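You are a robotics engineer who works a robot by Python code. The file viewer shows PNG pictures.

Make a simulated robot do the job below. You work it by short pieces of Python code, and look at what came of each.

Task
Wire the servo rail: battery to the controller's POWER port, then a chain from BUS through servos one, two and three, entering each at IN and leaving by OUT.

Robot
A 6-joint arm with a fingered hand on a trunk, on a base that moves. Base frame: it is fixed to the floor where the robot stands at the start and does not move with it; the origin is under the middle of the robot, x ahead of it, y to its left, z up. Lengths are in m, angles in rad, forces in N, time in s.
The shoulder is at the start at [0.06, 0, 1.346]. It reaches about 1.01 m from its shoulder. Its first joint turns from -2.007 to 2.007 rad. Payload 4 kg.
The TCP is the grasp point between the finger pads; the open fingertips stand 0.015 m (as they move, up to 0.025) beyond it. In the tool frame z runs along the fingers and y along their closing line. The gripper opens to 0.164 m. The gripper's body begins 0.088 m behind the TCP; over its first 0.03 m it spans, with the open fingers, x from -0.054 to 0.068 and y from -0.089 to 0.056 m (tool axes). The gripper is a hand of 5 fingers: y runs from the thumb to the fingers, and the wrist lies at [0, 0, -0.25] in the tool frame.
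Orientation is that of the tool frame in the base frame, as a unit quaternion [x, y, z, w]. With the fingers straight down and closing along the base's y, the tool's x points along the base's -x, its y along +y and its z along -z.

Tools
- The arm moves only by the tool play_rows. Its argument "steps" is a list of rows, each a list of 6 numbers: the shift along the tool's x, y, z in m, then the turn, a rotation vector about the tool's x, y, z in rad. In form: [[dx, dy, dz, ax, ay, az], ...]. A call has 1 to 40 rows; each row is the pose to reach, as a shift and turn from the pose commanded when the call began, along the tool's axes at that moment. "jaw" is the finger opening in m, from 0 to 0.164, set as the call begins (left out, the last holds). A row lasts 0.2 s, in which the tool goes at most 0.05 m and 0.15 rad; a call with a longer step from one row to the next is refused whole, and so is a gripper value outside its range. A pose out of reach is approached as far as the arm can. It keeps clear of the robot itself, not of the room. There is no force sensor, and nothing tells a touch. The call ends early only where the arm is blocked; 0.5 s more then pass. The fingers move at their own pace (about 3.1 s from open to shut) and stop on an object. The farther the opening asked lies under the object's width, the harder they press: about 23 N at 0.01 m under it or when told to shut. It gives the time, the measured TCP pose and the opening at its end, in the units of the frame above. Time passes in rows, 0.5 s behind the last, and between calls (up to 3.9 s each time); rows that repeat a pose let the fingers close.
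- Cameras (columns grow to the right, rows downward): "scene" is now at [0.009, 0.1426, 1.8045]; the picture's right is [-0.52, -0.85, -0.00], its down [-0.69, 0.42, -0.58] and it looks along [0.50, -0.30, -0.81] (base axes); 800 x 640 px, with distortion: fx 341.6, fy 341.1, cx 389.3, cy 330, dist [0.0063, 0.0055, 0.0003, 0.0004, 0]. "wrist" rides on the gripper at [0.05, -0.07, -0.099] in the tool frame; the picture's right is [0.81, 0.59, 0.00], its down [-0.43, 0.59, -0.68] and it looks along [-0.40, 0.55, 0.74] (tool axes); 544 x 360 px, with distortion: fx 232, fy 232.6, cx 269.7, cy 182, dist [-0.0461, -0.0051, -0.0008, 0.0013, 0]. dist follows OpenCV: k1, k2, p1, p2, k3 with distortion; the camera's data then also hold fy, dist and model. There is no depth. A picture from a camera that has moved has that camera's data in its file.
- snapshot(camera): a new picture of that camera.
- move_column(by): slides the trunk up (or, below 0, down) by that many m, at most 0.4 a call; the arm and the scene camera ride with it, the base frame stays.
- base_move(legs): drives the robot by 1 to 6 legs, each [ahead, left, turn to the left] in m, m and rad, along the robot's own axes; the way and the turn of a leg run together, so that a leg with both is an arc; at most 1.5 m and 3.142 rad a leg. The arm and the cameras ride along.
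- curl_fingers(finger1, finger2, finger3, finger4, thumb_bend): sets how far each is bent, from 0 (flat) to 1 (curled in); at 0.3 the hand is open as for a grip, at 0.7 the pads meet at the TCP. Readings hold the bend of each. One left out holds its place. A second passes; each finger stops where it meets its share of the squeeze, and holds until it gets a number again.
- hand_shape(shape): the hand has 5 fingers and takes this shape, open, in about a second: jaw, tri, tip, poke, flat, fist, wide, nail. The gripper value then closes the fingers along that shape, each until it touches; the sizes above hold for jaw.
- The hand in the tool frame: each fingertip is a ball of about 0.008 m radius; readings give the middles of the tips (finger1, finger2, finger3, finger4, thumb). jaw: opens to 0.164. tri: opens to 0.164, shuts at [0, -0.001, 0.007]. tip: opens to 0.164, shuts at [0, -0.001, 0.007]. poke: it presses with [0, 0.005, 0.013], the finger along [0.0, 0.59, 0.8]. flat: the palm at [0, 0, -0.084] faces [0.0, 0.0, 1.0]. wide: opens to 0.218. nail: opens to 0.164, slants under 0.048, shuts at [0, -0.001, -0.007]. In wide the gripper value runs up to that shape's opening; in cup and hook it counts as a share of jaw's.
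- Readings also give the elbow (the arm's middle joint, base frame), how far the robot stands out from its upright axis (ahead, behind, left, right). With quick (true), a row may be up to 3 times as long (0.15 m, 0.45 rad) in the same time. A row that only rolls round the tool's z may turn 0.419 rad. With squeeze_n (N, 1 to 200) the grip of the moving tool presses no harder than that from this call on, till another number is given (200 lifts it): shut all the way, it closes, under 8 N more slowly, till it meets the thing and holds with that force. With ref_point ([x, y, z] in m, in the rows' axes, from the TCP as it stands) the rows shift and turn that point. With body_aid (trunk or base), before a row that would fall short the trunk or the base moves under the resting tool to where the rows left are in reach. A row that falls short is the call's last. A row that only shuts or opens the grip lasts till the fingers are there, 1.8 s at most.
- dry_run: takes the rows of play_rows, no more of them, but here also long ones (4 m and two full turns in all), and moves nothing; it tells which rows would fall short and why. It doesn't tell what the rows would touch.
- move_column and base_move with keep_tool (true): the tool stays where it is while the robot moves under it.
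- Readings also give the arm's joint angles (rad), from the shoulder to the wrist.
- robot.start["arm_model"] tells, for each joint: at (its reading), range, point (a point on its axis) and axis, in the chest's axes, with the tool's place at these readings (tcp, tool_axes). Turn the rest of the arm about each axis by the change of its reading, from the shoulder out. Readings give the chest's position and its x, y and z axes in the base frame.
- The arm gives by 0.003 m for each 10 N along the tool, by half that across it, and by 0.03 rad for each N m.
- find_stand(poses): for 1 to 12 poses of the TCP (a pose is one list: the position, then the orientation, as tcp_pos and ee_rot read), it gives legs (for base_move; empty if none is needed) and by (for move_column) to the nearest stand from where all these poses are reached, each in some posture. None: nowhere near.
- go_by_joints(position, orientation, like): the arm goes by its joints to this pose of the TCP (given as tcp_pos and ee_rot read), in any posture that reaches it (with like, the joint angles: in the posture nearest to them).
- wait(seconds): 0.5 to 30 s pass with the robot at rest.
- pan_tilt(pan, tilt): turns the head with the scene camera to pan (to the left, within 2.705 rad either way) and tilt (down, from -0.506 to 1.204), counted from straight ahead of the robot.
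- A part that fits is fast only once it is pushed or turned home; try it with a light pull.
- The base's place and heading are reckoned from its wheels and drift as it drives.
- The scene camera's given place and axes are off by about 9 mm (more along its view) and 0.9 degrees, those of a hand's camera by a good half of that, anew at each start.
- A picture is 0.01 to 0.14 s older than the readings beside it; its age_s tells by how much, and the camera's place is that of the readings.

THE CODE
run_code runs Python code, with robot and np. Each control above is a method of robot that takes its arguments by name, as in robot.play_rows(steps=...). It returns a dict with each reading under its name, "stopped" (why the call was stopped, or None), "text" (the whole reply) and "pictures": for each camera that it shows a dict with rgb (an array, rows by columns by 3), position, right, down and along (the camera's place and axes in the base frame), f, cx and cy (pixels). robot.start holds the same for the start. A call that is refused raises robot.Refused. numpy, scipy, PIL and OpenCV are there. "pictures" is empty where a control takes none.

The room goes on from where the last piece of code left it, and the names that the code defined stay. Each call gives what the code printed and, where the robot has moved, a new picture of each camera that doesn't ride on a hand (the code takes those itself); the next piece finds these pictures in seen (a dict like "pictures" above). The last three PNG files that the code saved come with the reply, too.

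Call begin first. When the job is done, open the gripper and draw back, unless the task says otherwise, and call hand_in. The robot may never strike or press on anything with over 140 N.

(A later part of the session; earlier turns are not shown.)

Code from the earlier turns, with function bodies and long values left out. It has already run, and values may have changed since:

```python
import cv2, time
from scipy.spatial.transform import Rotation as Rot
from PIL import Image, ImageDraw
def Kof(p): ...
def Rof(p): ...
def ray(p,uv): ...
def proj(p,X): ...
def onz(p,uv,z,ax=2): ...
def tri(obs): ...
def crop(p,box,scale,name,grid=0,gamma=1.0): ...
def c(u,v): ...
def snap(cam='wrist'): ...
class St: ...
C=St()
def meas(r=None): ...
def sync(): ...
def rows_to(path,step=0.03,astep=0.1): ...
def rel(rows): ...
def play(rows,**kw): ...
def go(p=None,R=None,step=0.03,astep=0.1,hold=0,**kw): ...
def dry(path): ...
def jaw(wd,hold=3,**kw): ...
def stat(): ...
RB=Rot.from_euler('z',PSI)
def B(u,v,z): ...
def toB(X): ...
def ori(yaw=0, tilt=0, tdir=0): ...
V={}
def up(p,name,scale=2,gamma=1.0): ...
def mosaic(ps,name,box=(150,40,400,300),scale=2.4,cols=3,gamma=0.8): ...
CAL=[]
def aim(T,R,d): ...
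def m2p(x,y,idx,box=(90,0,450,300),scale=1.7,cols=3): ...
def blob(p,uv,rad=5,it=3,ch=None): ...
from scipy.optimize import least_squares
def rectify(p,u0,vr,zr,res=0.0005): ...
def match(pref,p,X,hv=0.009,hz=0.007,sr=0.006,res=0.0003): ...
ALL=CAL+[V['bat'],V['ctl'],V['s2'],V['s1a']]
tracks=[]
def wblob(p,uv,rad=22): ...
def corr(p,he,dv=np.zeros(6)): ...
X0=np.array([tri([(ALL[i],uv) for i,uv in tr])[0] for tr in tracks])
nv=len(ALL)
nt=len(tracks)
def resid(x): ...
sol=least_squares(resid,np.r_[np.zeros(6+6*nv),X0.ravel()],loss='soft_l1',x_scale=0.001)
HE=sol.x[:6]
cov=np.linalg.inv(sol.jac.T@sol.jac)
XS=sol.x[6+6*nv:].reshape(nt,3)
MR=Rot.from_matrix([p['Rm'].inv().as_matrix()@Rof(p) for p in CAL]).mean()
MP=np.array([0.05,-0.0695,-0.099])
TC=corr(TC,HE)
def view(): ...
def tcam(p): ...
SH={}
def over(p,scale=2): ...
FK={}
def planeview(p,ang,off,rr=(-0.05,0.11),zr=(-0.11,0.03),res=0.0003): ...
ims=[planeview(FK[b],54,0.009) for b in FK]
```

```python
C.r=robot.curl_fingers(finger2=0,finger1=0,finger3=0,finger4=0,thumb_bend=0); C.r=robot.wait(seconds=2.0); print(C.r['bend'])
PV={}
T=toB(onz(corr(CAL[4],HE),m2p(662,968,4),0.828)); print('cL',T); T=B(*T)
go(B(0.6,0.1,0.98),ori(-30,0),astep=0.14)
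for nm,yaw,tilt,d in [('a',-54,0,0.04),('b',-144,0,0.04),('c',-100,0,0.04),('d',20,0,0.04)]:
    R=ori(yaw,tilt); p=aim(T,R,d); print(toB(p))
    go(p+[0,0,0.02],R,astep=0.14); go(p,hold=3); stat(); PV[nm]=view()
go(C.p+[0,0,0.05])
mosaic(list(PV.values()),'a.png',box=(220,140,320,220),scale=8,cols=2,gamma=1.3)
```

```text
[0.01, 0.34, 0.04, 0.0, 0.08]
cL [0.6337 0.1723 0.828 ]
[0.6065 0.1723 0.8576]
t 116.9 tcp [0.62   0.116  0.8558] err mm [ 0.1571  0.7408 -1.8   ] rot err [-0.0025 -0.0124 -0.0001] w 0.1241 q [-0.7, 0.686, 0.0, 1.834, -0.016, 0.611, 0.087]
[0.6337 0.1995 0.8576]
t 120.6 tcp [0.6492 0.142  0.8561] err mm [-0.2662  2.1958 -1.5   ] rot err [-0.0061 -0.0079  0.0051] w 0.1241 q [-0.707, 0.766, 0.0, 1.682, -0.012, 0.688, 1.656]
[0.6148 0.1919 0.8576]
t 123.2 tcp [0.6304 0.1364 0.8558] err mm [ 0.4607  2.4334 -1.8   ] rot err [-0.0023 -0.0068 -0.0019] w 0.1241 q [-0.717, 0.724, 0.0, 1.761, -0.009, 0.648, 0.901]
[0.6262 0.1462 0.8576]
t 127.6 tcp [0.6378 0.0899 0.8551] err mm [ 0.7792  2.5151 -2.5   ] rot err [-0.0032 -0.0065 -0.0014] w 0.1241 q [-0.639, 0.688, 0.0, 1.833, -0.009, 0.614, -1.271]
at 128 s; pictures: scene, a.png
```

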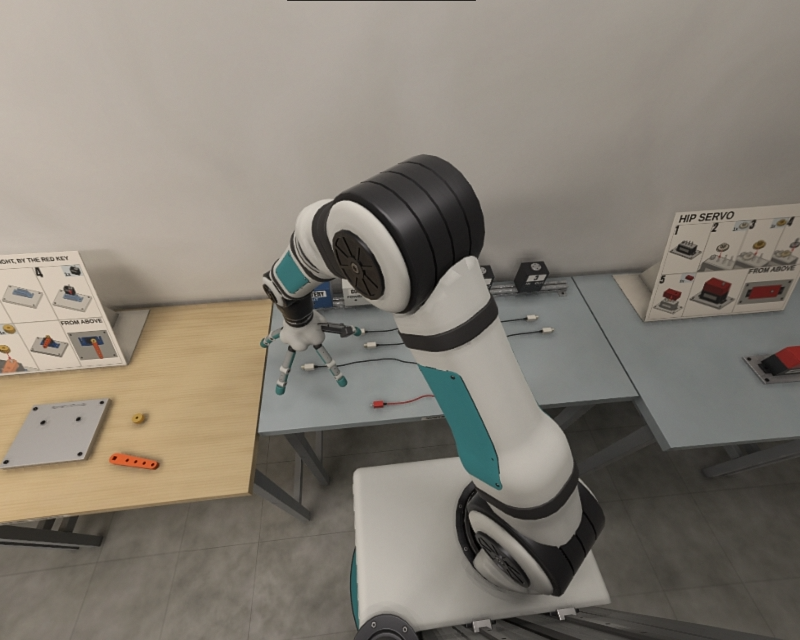

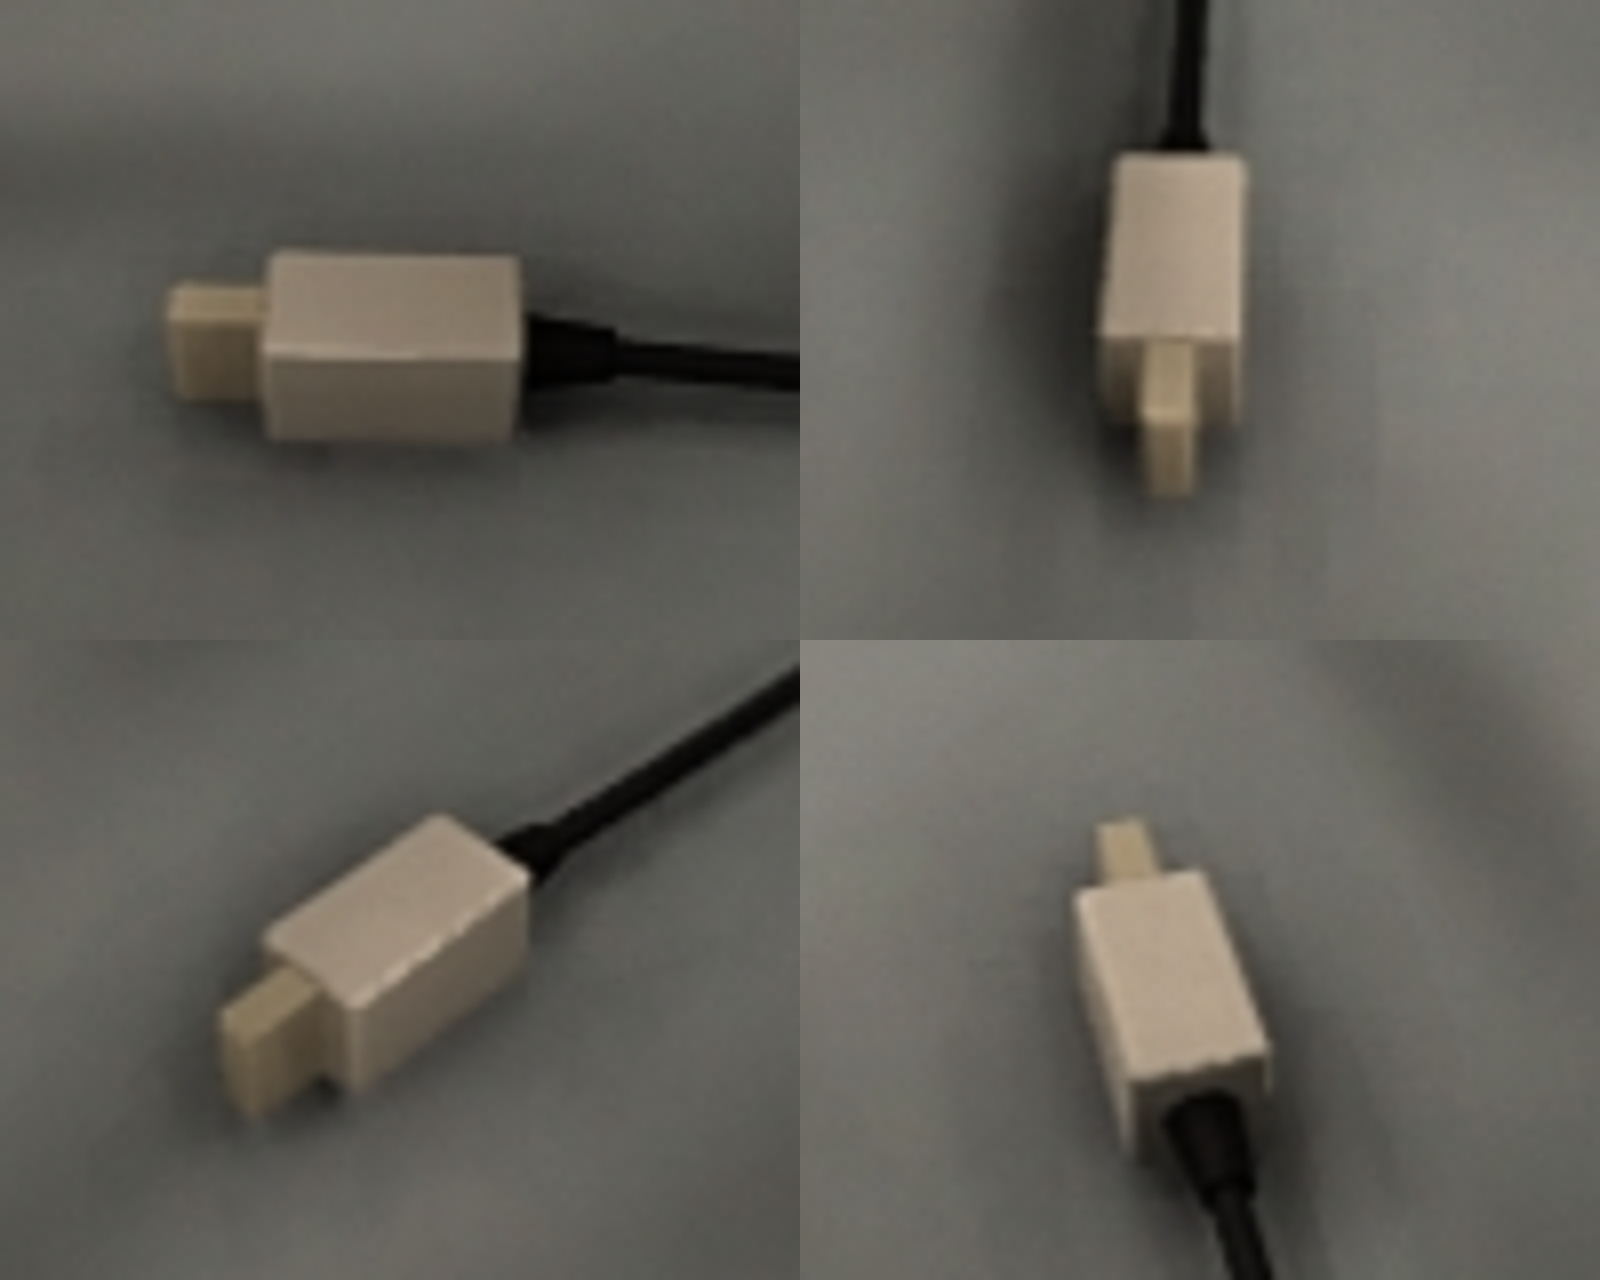

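```python
bx=(220,140,320,220)
def mp(x,y,i): return m2p(x,y,i,box=bx,scale=8,cols=2)
# plug frame: origin at body's front-face centre, x nose, z up (nose-wide dir), y left
def model(d):
    L,W,H,l,w,h=d
    P={}
    for sx,nx in ((0,'f'),(-L,'r')):
        for sy,ny in ((W/2,'l'),(-W/2,'r')):
            for sz,nz in ((H/2,'t'),(-H/2,'b')): P['B'+nx+ny+nz]=np.array([sx,sy,sz])
    for sx,nx in ((l,'f'),(0,'r')):
        for sy,ny in ((w/2,'l'),(-w/2,'r')):
            for sz,nz in ((h/2,'t'),(-h/2,'b')): P['N'+nx+ny+nz]=np.array([sx,sy,sz])
    return P
# nose points +v; plug's left (+y) = -u (towards the robot)
ob=[('a',0,'Bfrt',268,249),('a',0,'Brrt',519,254),('a',0,'Brlt',523,358),('a',0,'Bflt',261,354),('a',0,'Bflb',267,441),('a',0,'Brlb',517,441),('a',0,'Nfrt',171,284),('a',0,'Nflt',166,320),('a',0,'Nflb',177,403),
('b',1,'Brrt',1115,153),('b',1,'Brlt',1246,154),('b',1,'Bfrt',1098,337),('b',1,'Bflt',1243,338),('b',1,'Bflb',1240,424),('b',1,'Bfrb',1103,422),('b',1,'Nfrt',1141,412),('b',1,'Nflt',1195,412),('b',1,'Nfrb',1143,496),('b',1,'Nflb',1193,496),
('c',2,'Bfrt',260,938),('c',2,'Brrt',441,812),('c',2,'Brlt',531,876),('c',2,'Bflt',352,1012),('c',2,'Bflb',354,1098),('c',2,'Brlb',527,962),('c',2,'Nfrt',217,1017),('c',2,'Nflb',258,1124),
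('d',3,'Bflt',1074,892),('d',3,'Bfrt',1203,868),('d',3,'Brrt',1272,1050),('d',3,'Brlt',1127,1082),('d',3,'Brlb',1127,1158),('d',3,'Nflt',1095,824),('d',3,'Nfrt',1143,817)]
def res(x):
    P=model(x[6:]); R=RB*Rot.from_euler('z',np.pi/2)*Rot.from_rotvec(x[3:6])
    return np.concatenate([proj(PV[k],B(*x[:3])+R.apply(P[n]))-mp(a,b,i) for k,i,n,a,b in ob])
s=least_squares(res,np.r_[0.634,0.18,0.828,0,0,0,.024,.013,.012,.008,.0045,.012],x_scale=0.001)
print(s.x[:6],s.x[6:]*1e3,np.sqrt(np.mean(s.fun**2)))
Vc={k:corr(p,HE) for k,p in V.items()}
Image.fromarray(np.vstack([(255*(rectify(Vc[k],0.816,(v+0.06,v-0.06),(0.925,0.84),0.0002)/255.)**0.7).astype(np.uint8) for k,v in [('ctl',0.0),('s2',-0.165),('s1',-0.33)]])).save('a.png')
```

```text
[ 0.6338  0.1807  0.8266 -0.0239  0.0105 -0.0327] [23.5098 13.0293 12.2222  8.635   4.7487 11.8606] 0.8521835198540401
at 128 s; pictures: a.png
```

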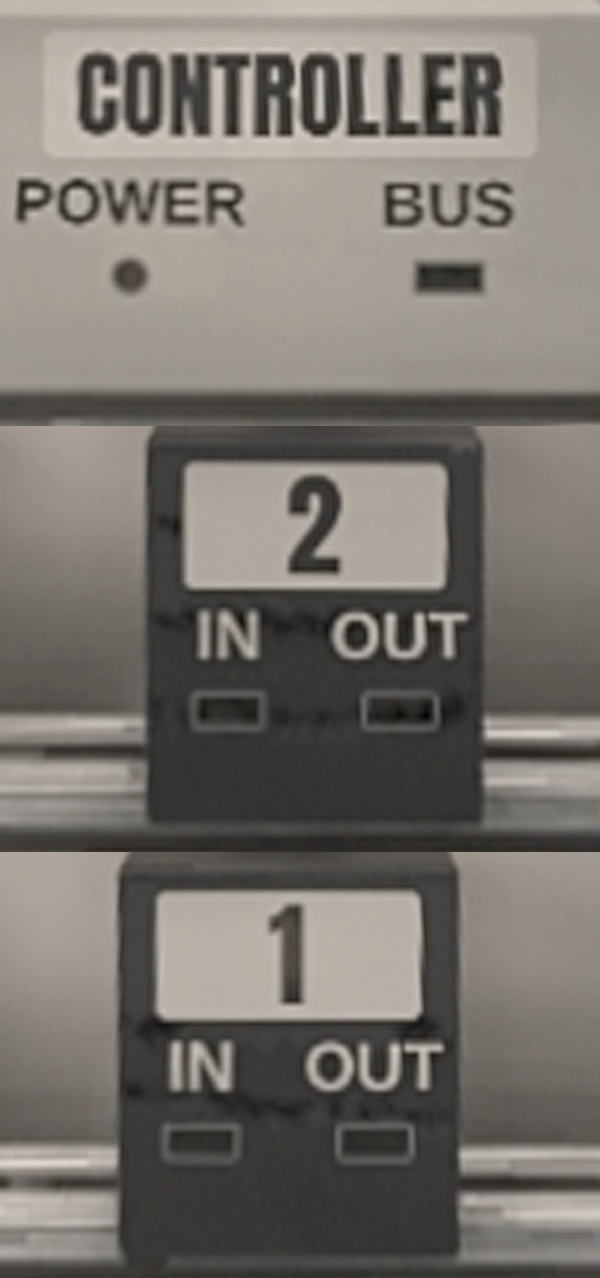

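```python
go(B(0.58,0.05,0.98),ori(-54,0),astep=0.14)
NM=['finger1','finger2','finger3','finger4','thumb_bend']
def curl(b,tol=0.02,tmax=8):
    kw={n:float(x) for n,x in zip(NM,b) if x is not None}
    C.r=robot.curl_fingers(**kw); last=None
    for _ in range(tmax):
        cur=np.array(C.r['bend'])
        if all(x is None or abs(c-x)<=tol for c,x in zip(cur,b)): break
        if last is not None and np.abs(cur-last).max()<0.005: break
        last=cur; C.r=robot.wait(seconds=1.0)
    print('t',C.r['time_s'],'bend',C.r['bend'],'tips',C.r['fingertips'])
curl([0.3,1,1,1,0.3]); p1=view()
curl([0.6,None,None,None,0.6]); p2=view()
over(p1).rotate(180).save('a.png'); over(p2).rotate(180).save('b.png')
```

```text
t 138.1 bend [0.3, 0.78, 0.77, 0.77, 0.3] tips [[0.0849, -0.0279, 0.0056], [0.0073, -0.002, -0.0123], [-0.003, 0.0029, -0.0087], [-0.0021, -0.008, -0.0122], [0.0, -0.093, 0.0055]]
t 140.3 bend [0.6, 0.78, 0.77, 0.77, 0.6] tips [[0.0271, -0.0094, 0.0066], [0.0073, -0.002, -0.0123], [-0.003, 0.0029, -0.0087], [-0.0021, -0.008, -0.0122], [-0.0001, -0.0296, 0.0073]]
at 140 s; pictures: scene, a.png, b.png
```

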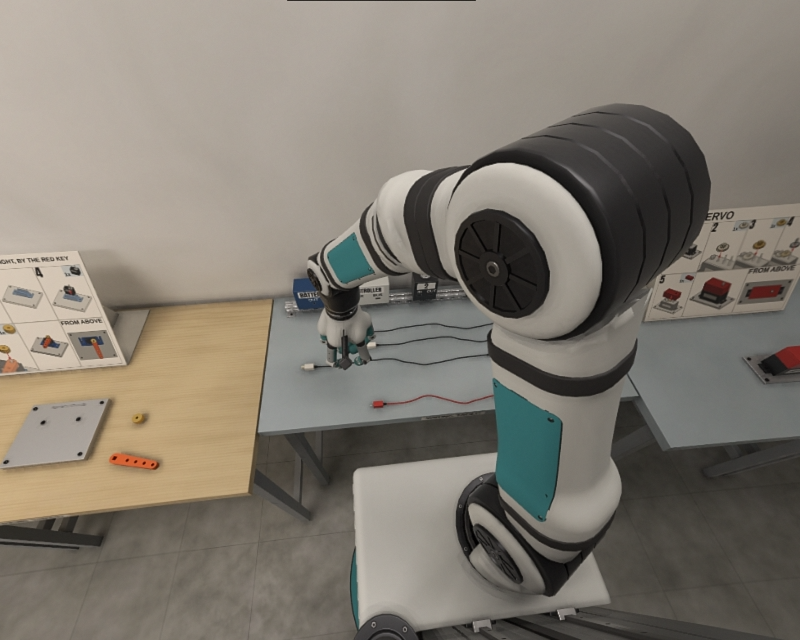

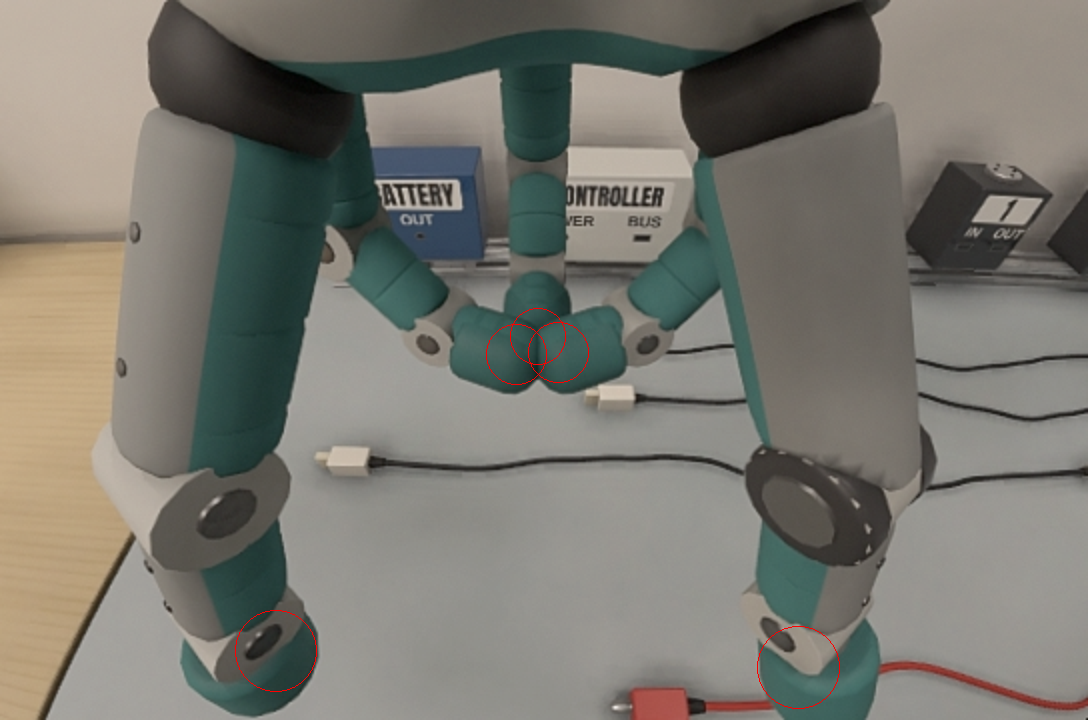

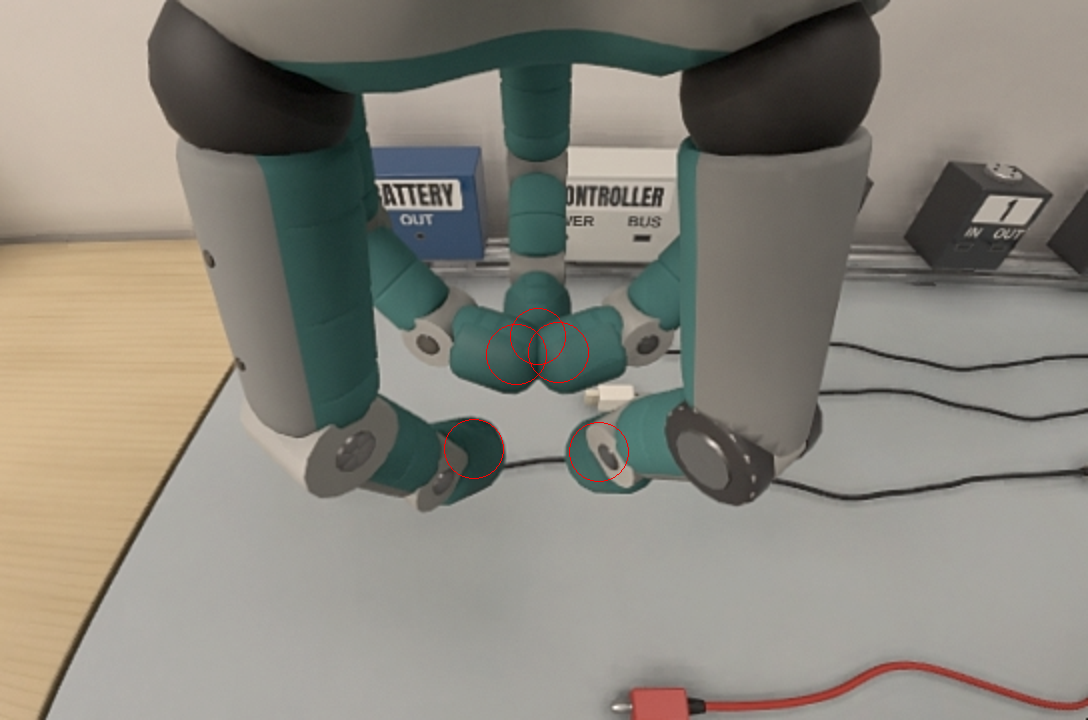

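```python
curl([0.0,0,0,0,0.0],tmax=10)
TK={}
for b in (0.3,0.5,0.6,0.66,0.7,0.75,0.8,0.9,1.0):
    curl([None,None,None,None,b],tol=0.015); TK[b]=view()
ims=[planeview(TK[b],270,0.0095) for b in TK]
Image.fromarray(np.vstack([np.hstack(ims[i:i+3]) for i in (0,3,6)])).save('a.png')
# wall: rectify the plane of the bench top
def topview(p,z,ur,vr,res=0.001):
    us=np.arange(ur[0],ur[1],-res); vs=np.arange(vr[0],vr[1],-res)
    Vv,Uu=np.meshgrid(vs,us); X=RB.apply(np.c_[Uu.ravel(),Vv.ravel(),np.full(Vv.size,z)])
    uv=proj(p,X).reshape(*Vv.shape,2).astype(np.float32)
    uv[((X-p['position'])@p['along']).reshape(Vv.shape)<0.02]=-10
    im=Image.fromarray(cv2.remap(p['rgb'],uv[...,0],uv[...,1],cv2.INTER_CUBIC)); d=ImageDraw.Draw(im)
    for u_ in np.arange(0.3,1.1,0.05):
        y=(ur[0]-u_)/res; d.line([(0,y),(10,y)],fill=(255,0,0)); d.text((12,y-5),'%.2f'%u_,fill=(255,0,0))
    for v_ in np.arange(-1,1,0.05):
        x=(vr[0]-v_)/res; d.line([(x,0),(x,10)],fill=(255,0,0)); d.text((x-10,12),'%.2f'%v_,fill=(255,0,0))
    return im
topview(Vc['bat'],0.8205,(1.0,0.7),(0.45,0.0),0.0005).save('b.png')
crop(TK[0.3],(0,0,544,360),2,None).rotate(180).save('c.png')
```

```text
t 145.5 bend [0.0, 0.04, 0.0, 0.09, 0.0] tips [[0.1119, -0.0364, -0.0108], [0.0696, 0.0951, -0.0106], [-0.0689, 0.0952, -0.0113], [-0.1088, -0.036, -0.0092], [-0.0001, -0.1174, -0.0137]]
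t 147.3 bend [0.0, 0.04, 0.0, 0.09, 0.0] tips [[0.1119, -0.0364, -0.0108], [0.0696, 0.0951, -0.0106], [-0.0689, 0.0952, -0.0113], [-0.1088, -0.036, -0.0092], [0.0003, -0.0922, 0.007]]
t 152.6 bend [0.0, 0.03, 0.0, 0.09, 0.3] tips [[0.1119, -0.0364, -0.0108], [0.0696, 0.0951, -0.0106], [-0.0689, 0.0952, -0.0113], [-0.1088, -0.036, -0.0092], [0.0002, -0.0871, 0.009]]
t 154.9 bend [0.0, 0.03, 0.0, 0.09, 0.3] tips [[0.1119, -0.0364, -0.0108], [0.0696, 0.0951, -0.0106], [-0.0689, 0.0952, -0.0113], [-0.1088, -0.036, -0.0092], [-0.0004, -0.053, 0.0161]]
t 158.2 bend [0.0, 0.03, 0.0, 0.09, 0.67] tips [[0.1119, -0.0364, -0.0108], [0.0696, 0.0951, -0.0106], [-0.0689, 0.0952, -0.0113], [-0.1088, -0.036, -0.0092], [-0.0005, -0.012, 0.0034]]
t 160.0 bend [0.0, 0.03, 0.0, 0.09, 0.71] tips [[0.1119, -0.0364, -0.0108], [0.0696, 0.0951, -0.0106], [-0.0689, 0.0952, -0.0113], [-0.1088, -0.036, -0.0092], [-0.0002, -0.0062, 0.0055]]
t 160.9 bend [0.0, 0.03, 0.0, 0.09, 0.76] tips [[0.1119, -0.0364, -0.0108], [0.0696, 0.0951, -0.0106], [-0.0689, 0.0952, -0.0113], [-0.1088, -0.036, -0.0092], [-0.0002, 0.0008, 0.0009]]
t 161.8 bend [0.0, 0.03, 0.0, 0.09, 0.8] tips [[0.1119, -0.0364, -0.0108], [0.0696, 0.0951, -0.0106], [-0.0689, 0.0952, -0.0113], [-0.1088, -0.036, -0.0092], [-0.0005, 0.0091, -0.0059]]
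t 162.7 bend [0.0, 0.03, 0.0, 0.09, 0.89] tips [[0.1119, -0.0364, -0.0108], [0.0696, 0.0951, -0.0106], [-0.0689, 0.0952, -0.0113], [-0.1088, -0.036, -0.0092], [0.0008, 0.0215, -0.0222]]
t 163.8 bend [0.0, 0.03, 0.0, 0.09, 0.99] tips [[0.1119, -0.0364, -0.0108], [0.0696, 0.0951, -0.0106], [-0.0689, 0.0952, -0.0113], [-0.1088, -0.036, -0.0092], [0.0004, 0.0282, -0.0366]]
at 164 s; pictures: scene, a.png, b.png, c.png
```

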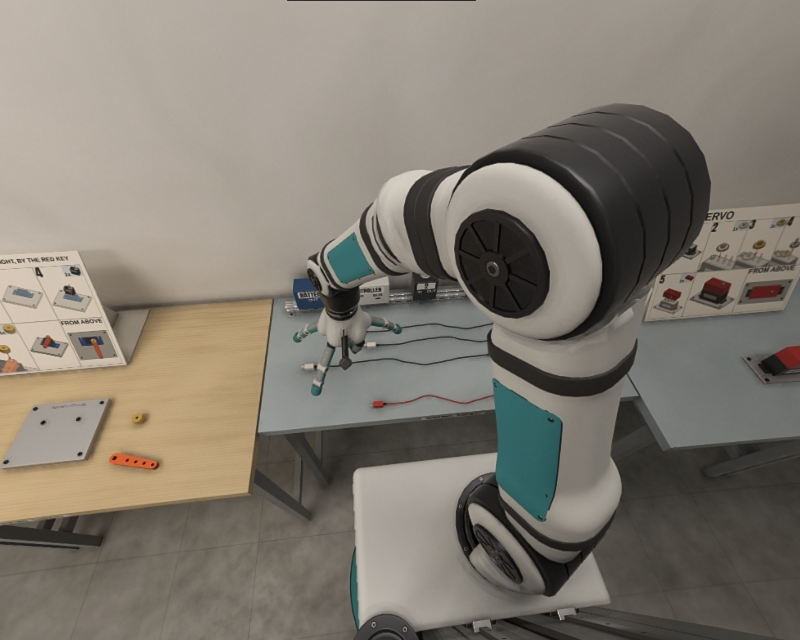

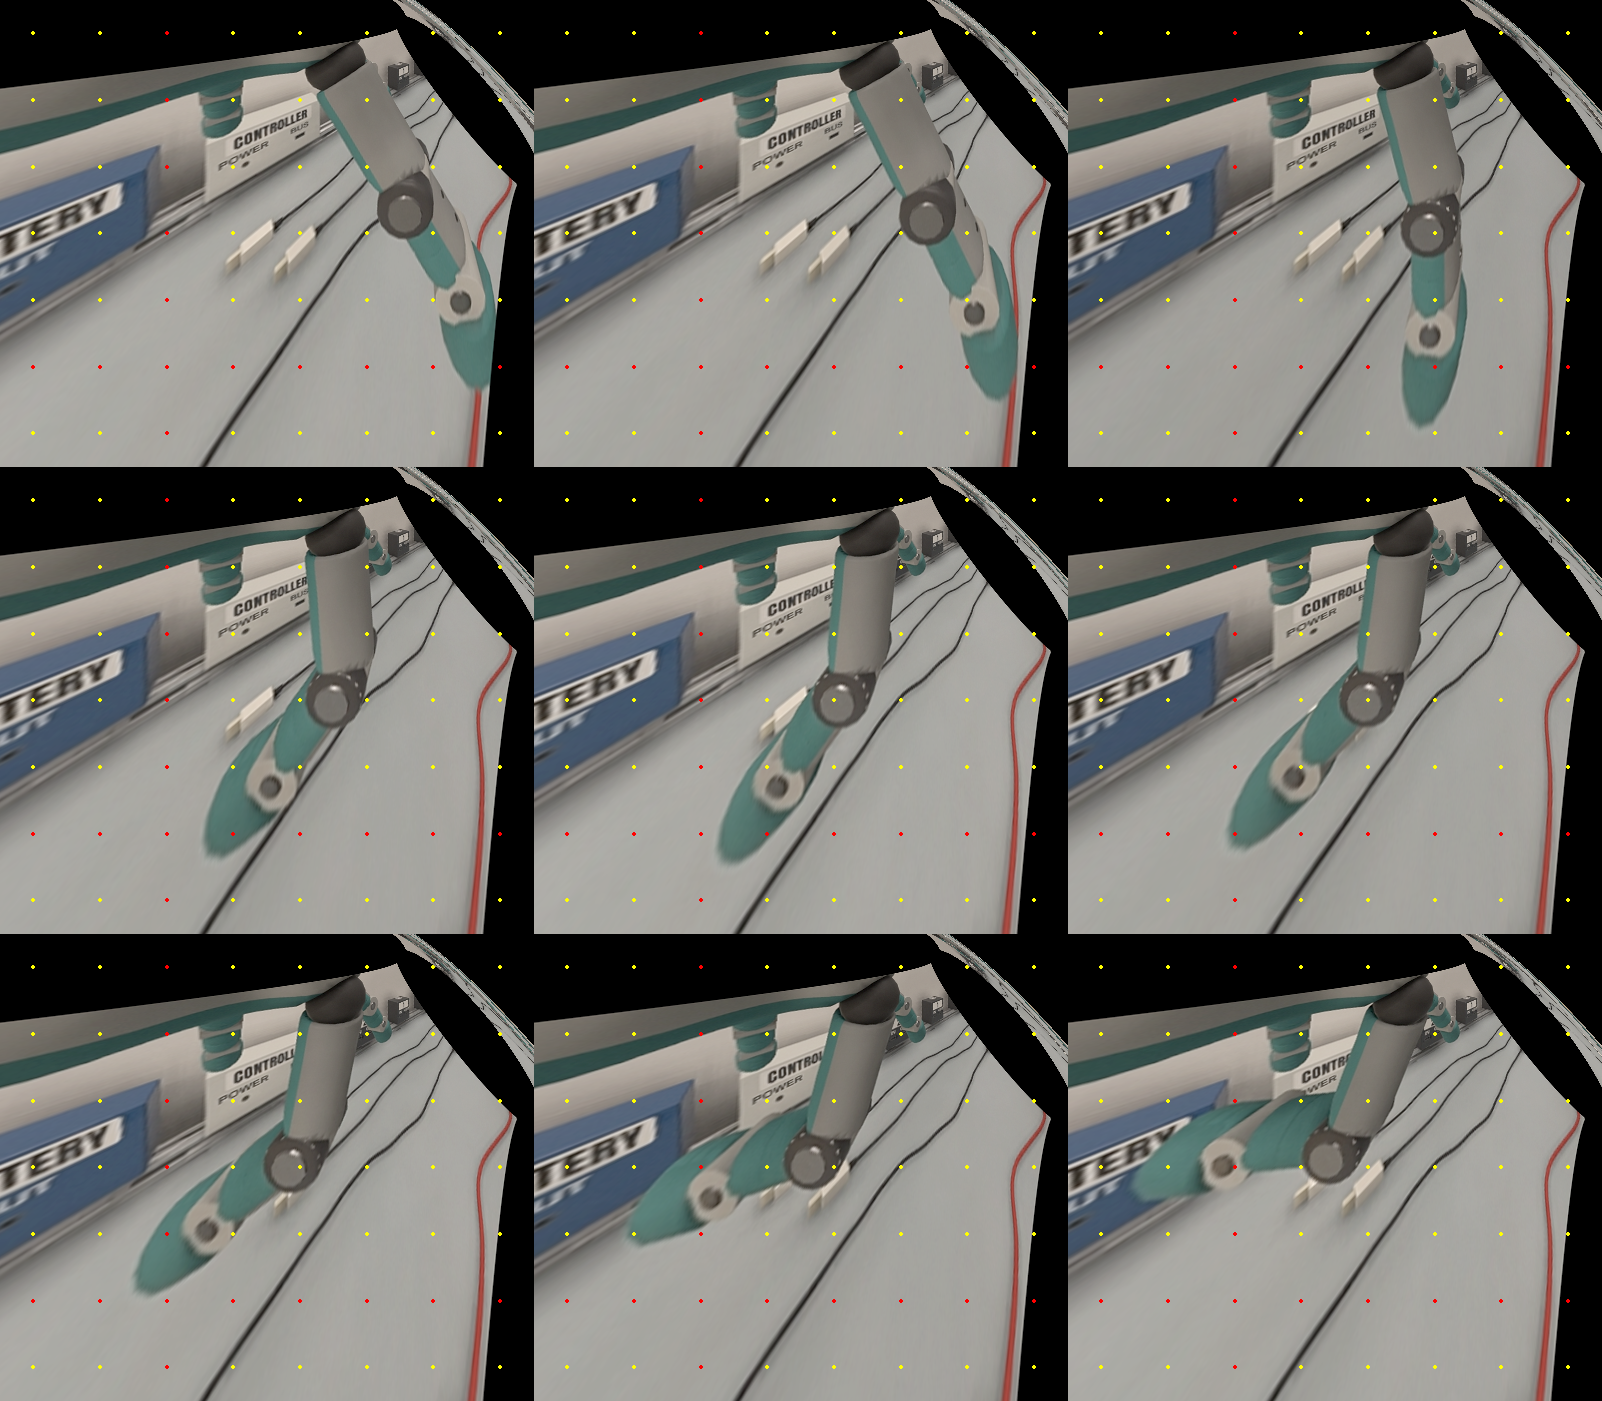

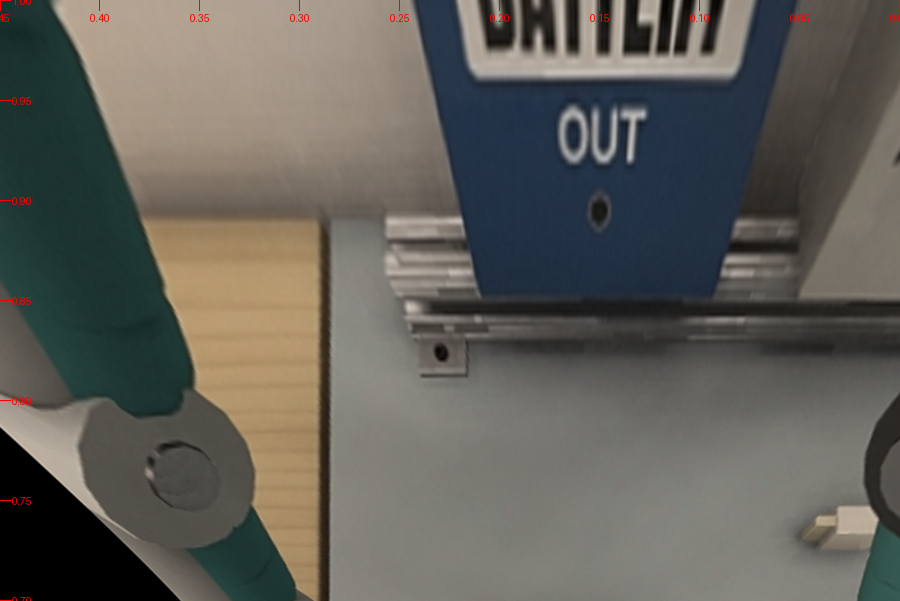

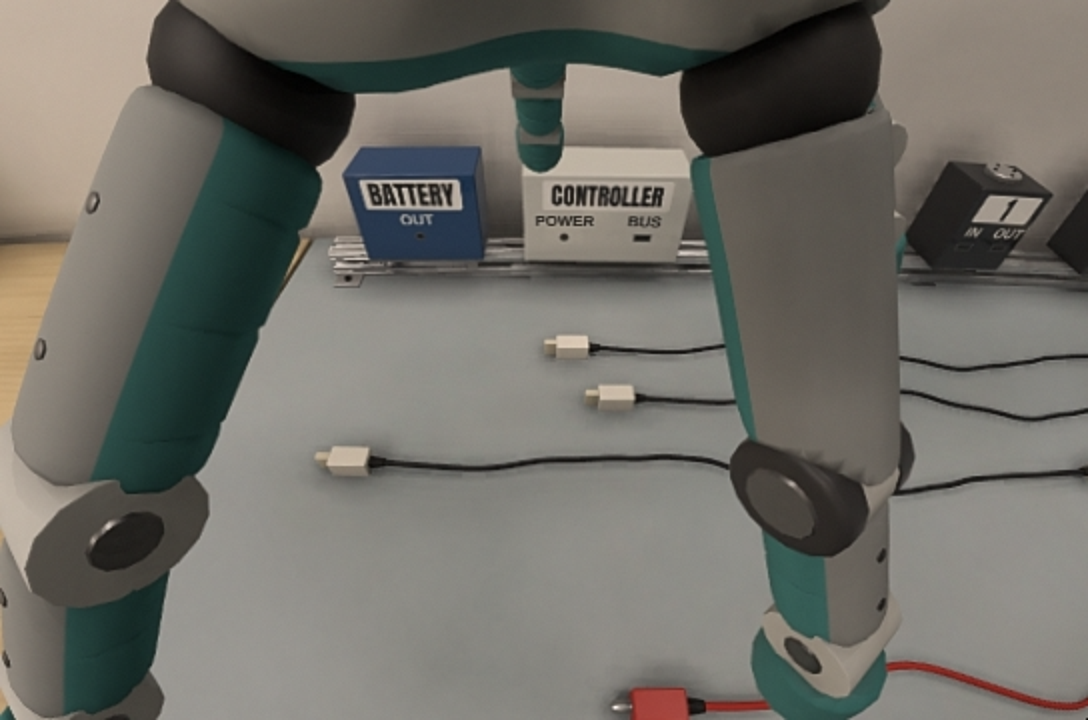

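```python
FB=np.array([0,0.3,0.5,0.6,0.66,0.7,0.8,0.9,1.0])
FT=np.array([[.083,-.052,.103,-.027,.118,-.010],[.072,-.045,.086,-.016,.090,.0065],[.066,-.043,.062,-.012,.0496,.007],[.058,-.039,.046,-.009,.0295,.007],[.048,-.038,.033,-.009,.016,.007],[.040,-.0385,.023,-.010,.008,.007],[.037,-.039,.013,-.015,-.0085,-.006],[.033,-.040,.004,-.024,-.019,-.024],[.031,-.041,-.003,-.034,-.024,-.042]])
ANG=np.radians([-18,54,126,198,270])
def fpts(i,b):
    q=np.array([np.interp(b,FB,FT[:,k]) for k in range(6)]).reshape(3,2); q=np.vstack([[.046,-.095],q])
    return np.c_[q[:,0]*np.cos(ANG[i]),q[:,0]*np.sin(ANG[i]),q[:,1]]
def spheres(bend):
    P=[];Rr=[];N=[]
    for i,b in enumerate(bend):
        q=fpts(i,b)
        for k,(r0,r1) in enumerate([(.011,.010),(.010,.009),(.009,.008)]):
            for t in np.linspace(0,1,6)[1:]:
                P.append(q[k]*(1-t)+q[k+1]*t); Rr.append(r0*(1-t)+r1*t); N.append('%s.%d'%(NM[i],k))
    for a in np.arange(0,360,24):
        for z in (-.096,-.123): P.append([.044*np.cos(np.radians(a)),.044*np.sin(np.radians(a)),z]); Rr.append(.012); N.append('palm')
    for z in (-.16,-.2,-.25): P.append([0,0,z]); Rr.append(.045); N.append('wrist')
    P+= [[.053,-.077,-.113],[.045,-.063,-.145]]; Rr+=[.024,.02]; N+=['cam','cam']
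    return np.array(P),np.array(Rr),N
ZT=0.8205; UF=0.816
BOX={'bench':([0.46,-2,0.7],[1,2,ZT]),'wall':([0.89,-2,0],[1.2,2,3]),'rail':([0.826,-0.63,ZT],[0.87,0.245,0.847])}
for n,v,hw in [('bat',.1495,.051),('ctl',.003,.067),('s2',-.168,.035),('s1',-.328,.035),('s3',-.495,.035)]:
    BOX[n]=([UF,v-hw,0.845],[0.872,v+hw,0.92])
def clear(p,R,bend,extra={},top=4):
    P,Rr,N=spheres(bend); X=toB(p+R.apply(P)); out=[]
    for n,(lo,hi) in {**BOX,**extra}.items():
        q=np.maximum(np.array(lo)-X,X-np.array(hi)); d=np.linalg.norm(np.maximum(q,0),axis=1)+np.minimum(q.max(1),0)-Rr
        best={}
        for dd,nn in zip(d,N): best[nn.split('.')[0]]=min(best.get(nn.split('.')[0],(9,'')),(dd,nn))
        out+=[(round(dd*1e3,1),nn,n) for dd,nn in best.values()]
    return [(float(a),b,c) for a,b,c in sorted(out)[:top]]
C.r=robot.hand_shape(shape='poke'); C.r=robot.wait(seconds=4); print(C.r['bend'],C.r['fingertips'])
p1=view(); over(p1).rotate(180).save('a.png')
```

```text
[0.76, 0.75, 0.75, 0.75, 0.82] [[0.0258, -0.0083, -0.0321], [0.0159, 0.0221, -0.0309], [-0.0156, 0.0223, -0.0322], [-0.0258, -0.0084, -0.0304], [0.0, 0.0002, 0.0067]]
at 169 s; pictures: scene, a.png
```

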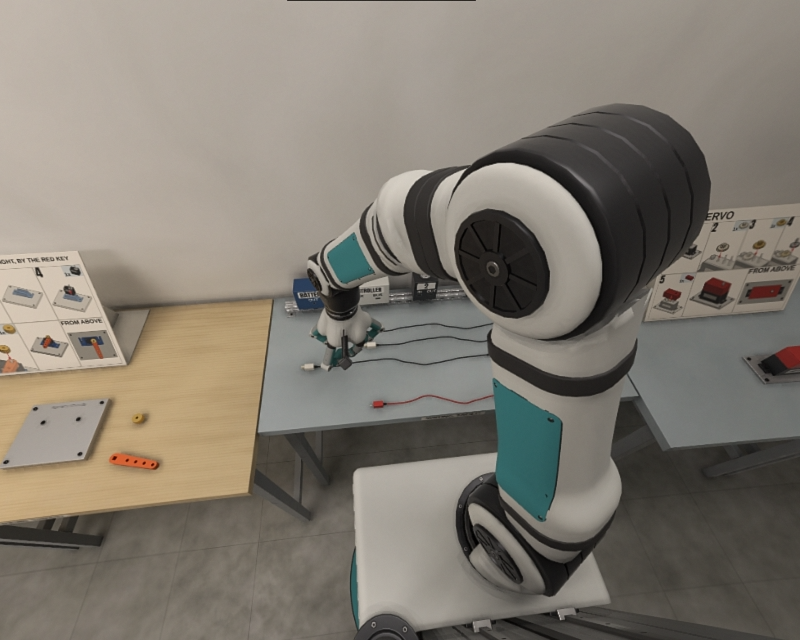

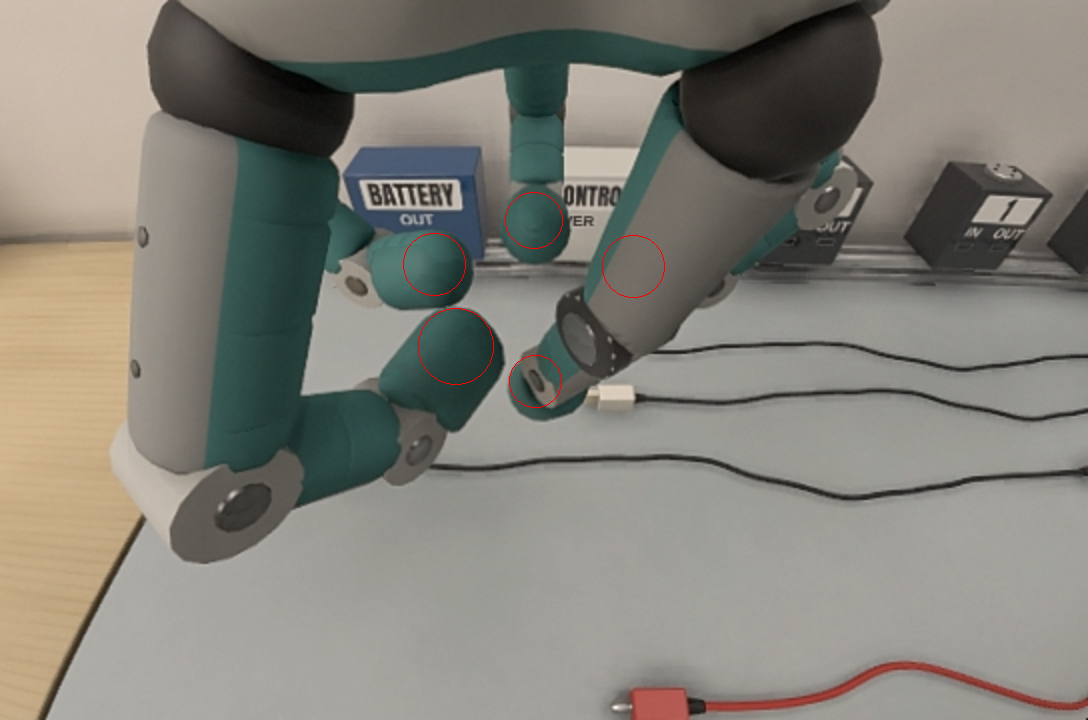

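```python
def curl(b,tmax=8,quiet=False):
    kw={n:float(x) for n,x in zip(NM,b) if x is not None}
    C.r=robot.curl_fingers(**kw)
    for _ in range(tmax):
        last=np.array(C.r['fingertips']); C.r=robot.wait(seconds=0.8)
        if np.abs(np.array(C.r['fingertips'])-last).max()<0.003: break
    if not quiet: print('t',C.r['time_s'],'bend',C.r['bend'],'tips',C.r['fingertips'])
curl([0,None,None,None,0]); curl([None,None,0.68,None,None])
def tipgo(i,X,R=None,**kw):
    R=C.R if R is None else R
    return go(np.array(X)-R.apply(i),R,**kw)
tip3=np.array(C.r['fingertips'][2]); tip3=np.r_[np.array([np.cos(ANG[2]),np.sin(ANG[2])])*np.hypot(*tip3[:2]),0.007]; print(tip3)
R=ori(-144,0)
tipgo(tip3,B(0.6335-0.005,0.169,0.90),R,astep=0.14)
tipgo(tip3,B(0.6335-0.005,0.169,0.848),R,hold=3); stat()
p1=view(); print(toB(p1['pt']+p1['Rt'].apply(tip3)),toB(p1['pm']+p1['Rm'].apply(tip3)))
over(p1).rotate(180).save('a.png')
```

```text
t 176.3 bend [0.08, 0.75, 0.75, 0.75, 0.13] tips [[0.1111, -0.0359, -0.0104], [0.0159, 0.0221, -0.0309], [-0.0156, 0.0223, -0.0322], [-0.0258, -0.0084, -0.0304], [-0.0002, -0.125, -0.0169]]
t 182.3 bend [0.08, 0.75, 0.68, 0.75, 0.1] tips [[0.1111, -0.0359, -0.0104], [0.0159, 0.0221, -0.0309], [-0.007, 0.0097, 0.0076], [-0.0258, -0.0084, -0.0304], [-0.0002, -0.125, -0.018]]
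[-0.007   0.0097  0.007 ]
t 186.1 tcp [0.6418 0.1251 0.8519] err mm [-0.7892  3.2863 -3.1   ] rot err [-0.0023 -0.0068  0.0051] w 0.1272 q [-0.689, 0.737, 0.0, 1.749, -0.009, 0.649, 1.635]
[0.6272 0.1721 0.8467] [0.6275 0.1722 0.8449]
at 186 s; pictures: scene, a.png
```

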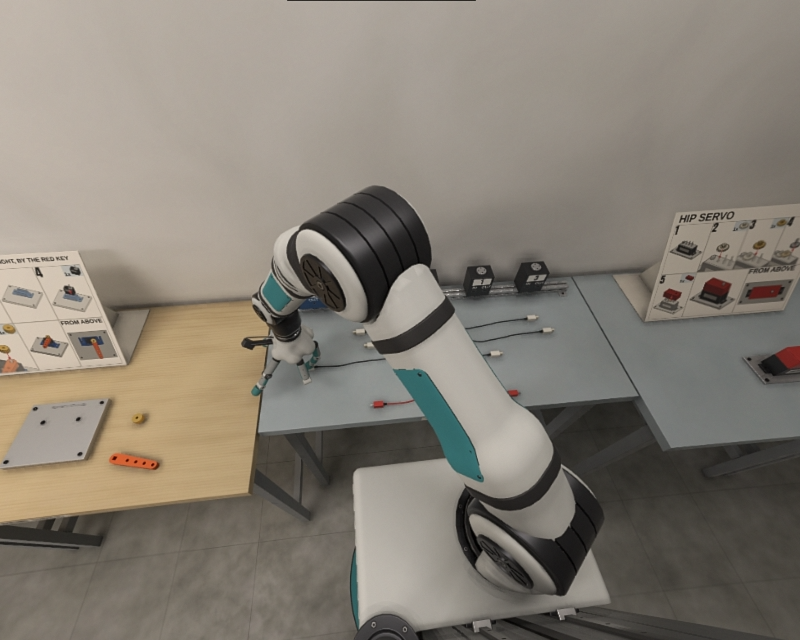

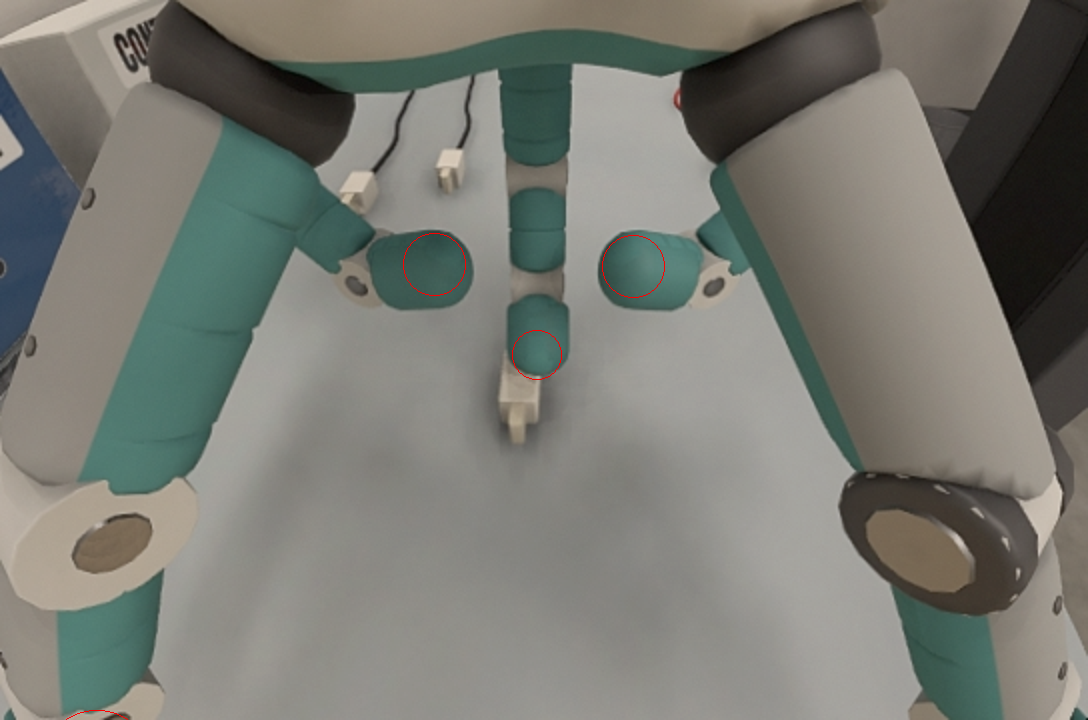

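```python
def fsync(p=None):
    p=p or view(); C.p=(p['pt']*2+p['pm'])/3; C.R=Rot.concatenate([p['Rt'],p['Rt'],p['Rm']]).mean(); return p
fsync(p1)
R=ori(-144,0); seq=[]
for z in (0.844,0.842,0.840,0.8385):
    tipgo(tip3,B(0.6335-0.0048,0.169,z),R,hold=1); p=view(); seq.append(p)
    print(z,toB(p['pt']+p['Rt'].apply(tip3)),toB(p['pm']+p['Rm'].apply(tip3)),C.r['fingertips'][2])
mosaic(seq,'a.png',box=(230,120,310,220),scale=5,cols=4,gamma=1)
```

```text
0.844 [0.6294 0.1682 0.8439] [0.6289 0.1682 0.8445] [-0.007, 0.0097, 0.0076]
0.842 [0.6293 0.1673 0.8434] [0.6271 0.1683 0.8423] [-0.007, 0.0097, 0.0076]
0.84 [0.6295 0.1676 0.8417] [0.6288 0.1686 0.8423] [-0.0059, 0.009, 0.0058]
0.8385 [0.6313 0.167  0.842 ] [0.6292 0.1697 0.8424] [-0.0078, 0.0091, 0.0067]
at 189 s; pictures: scene, a.png
```

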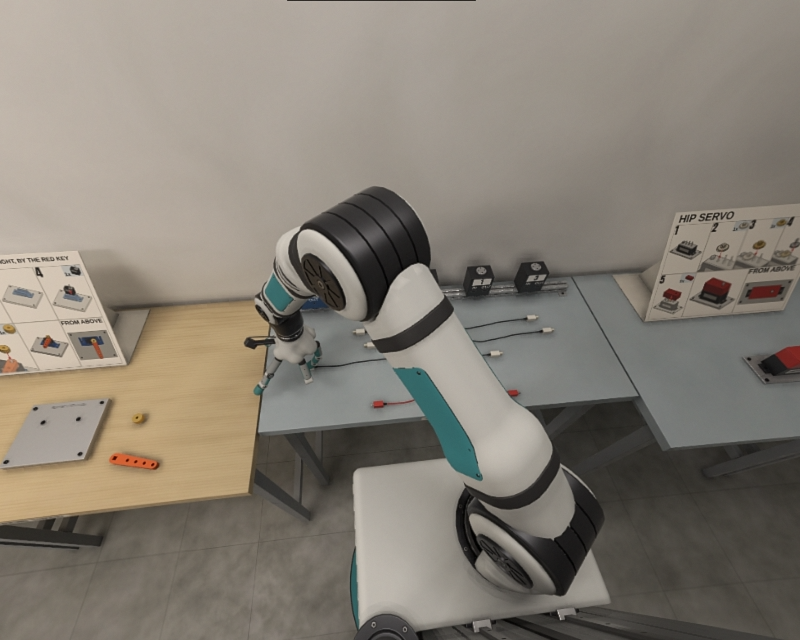

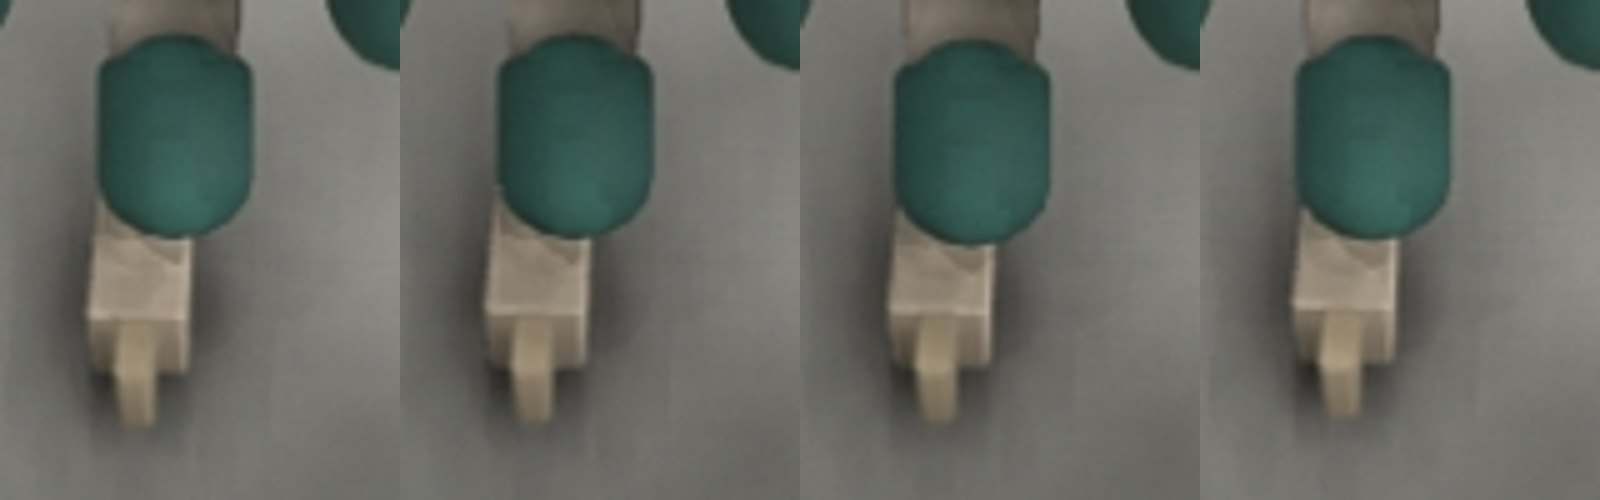

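```python
u0=0.6335-0.0048; seq=[]
for dx,z in ((0,0.840),(0.004,0.8403),(0.008,0.840),(0.012,0.839),(0.016,0.8375),(0.020,0.836),(0.023,0.836)):
    tipgo(tip3,B(u0-dx,0.169,z),R); p=view(); seq.append(p)
    print(dx,z,toB(p['pt']+p['Rt'].apply(tip3)),toB(p['pm']+p['Rm'].apply(tip3)))
go(C.p+[0,0,0.02],hold=2); seq.append(view())
mosaic(seq,'a.png',box=(240,120,320,220),scale=5,cols=4,gamma=1)
```

```text
0 0.84 [0.6306 0.1663 0.8433] [0.6309 0.1688 0.8416]
0.004 0.8403 [0.6279 0.1666 0.8426] [0.626  0.1694 0.8418]
0.008 0.84 [0.622  0.1676 0.8393] [0.6217 0.1684 0.8402]
0.012 0.839 [0.6181 0.1674 0.8397] [0.6182 0.1685 0.8397]
0.016 0.8375 [0.6158 0.1681 0.8389] [0.6138 0.1692 0.8381]
0.02 0.836 [0.6102 0.1686 0.8372] [0.6098 0.1688 0.8373]
0.023 0.836 [0.6082 0.1673 0.8375] [0.607  0.1686 0.8378]
at 194 s; pictures: scene, a.png
```

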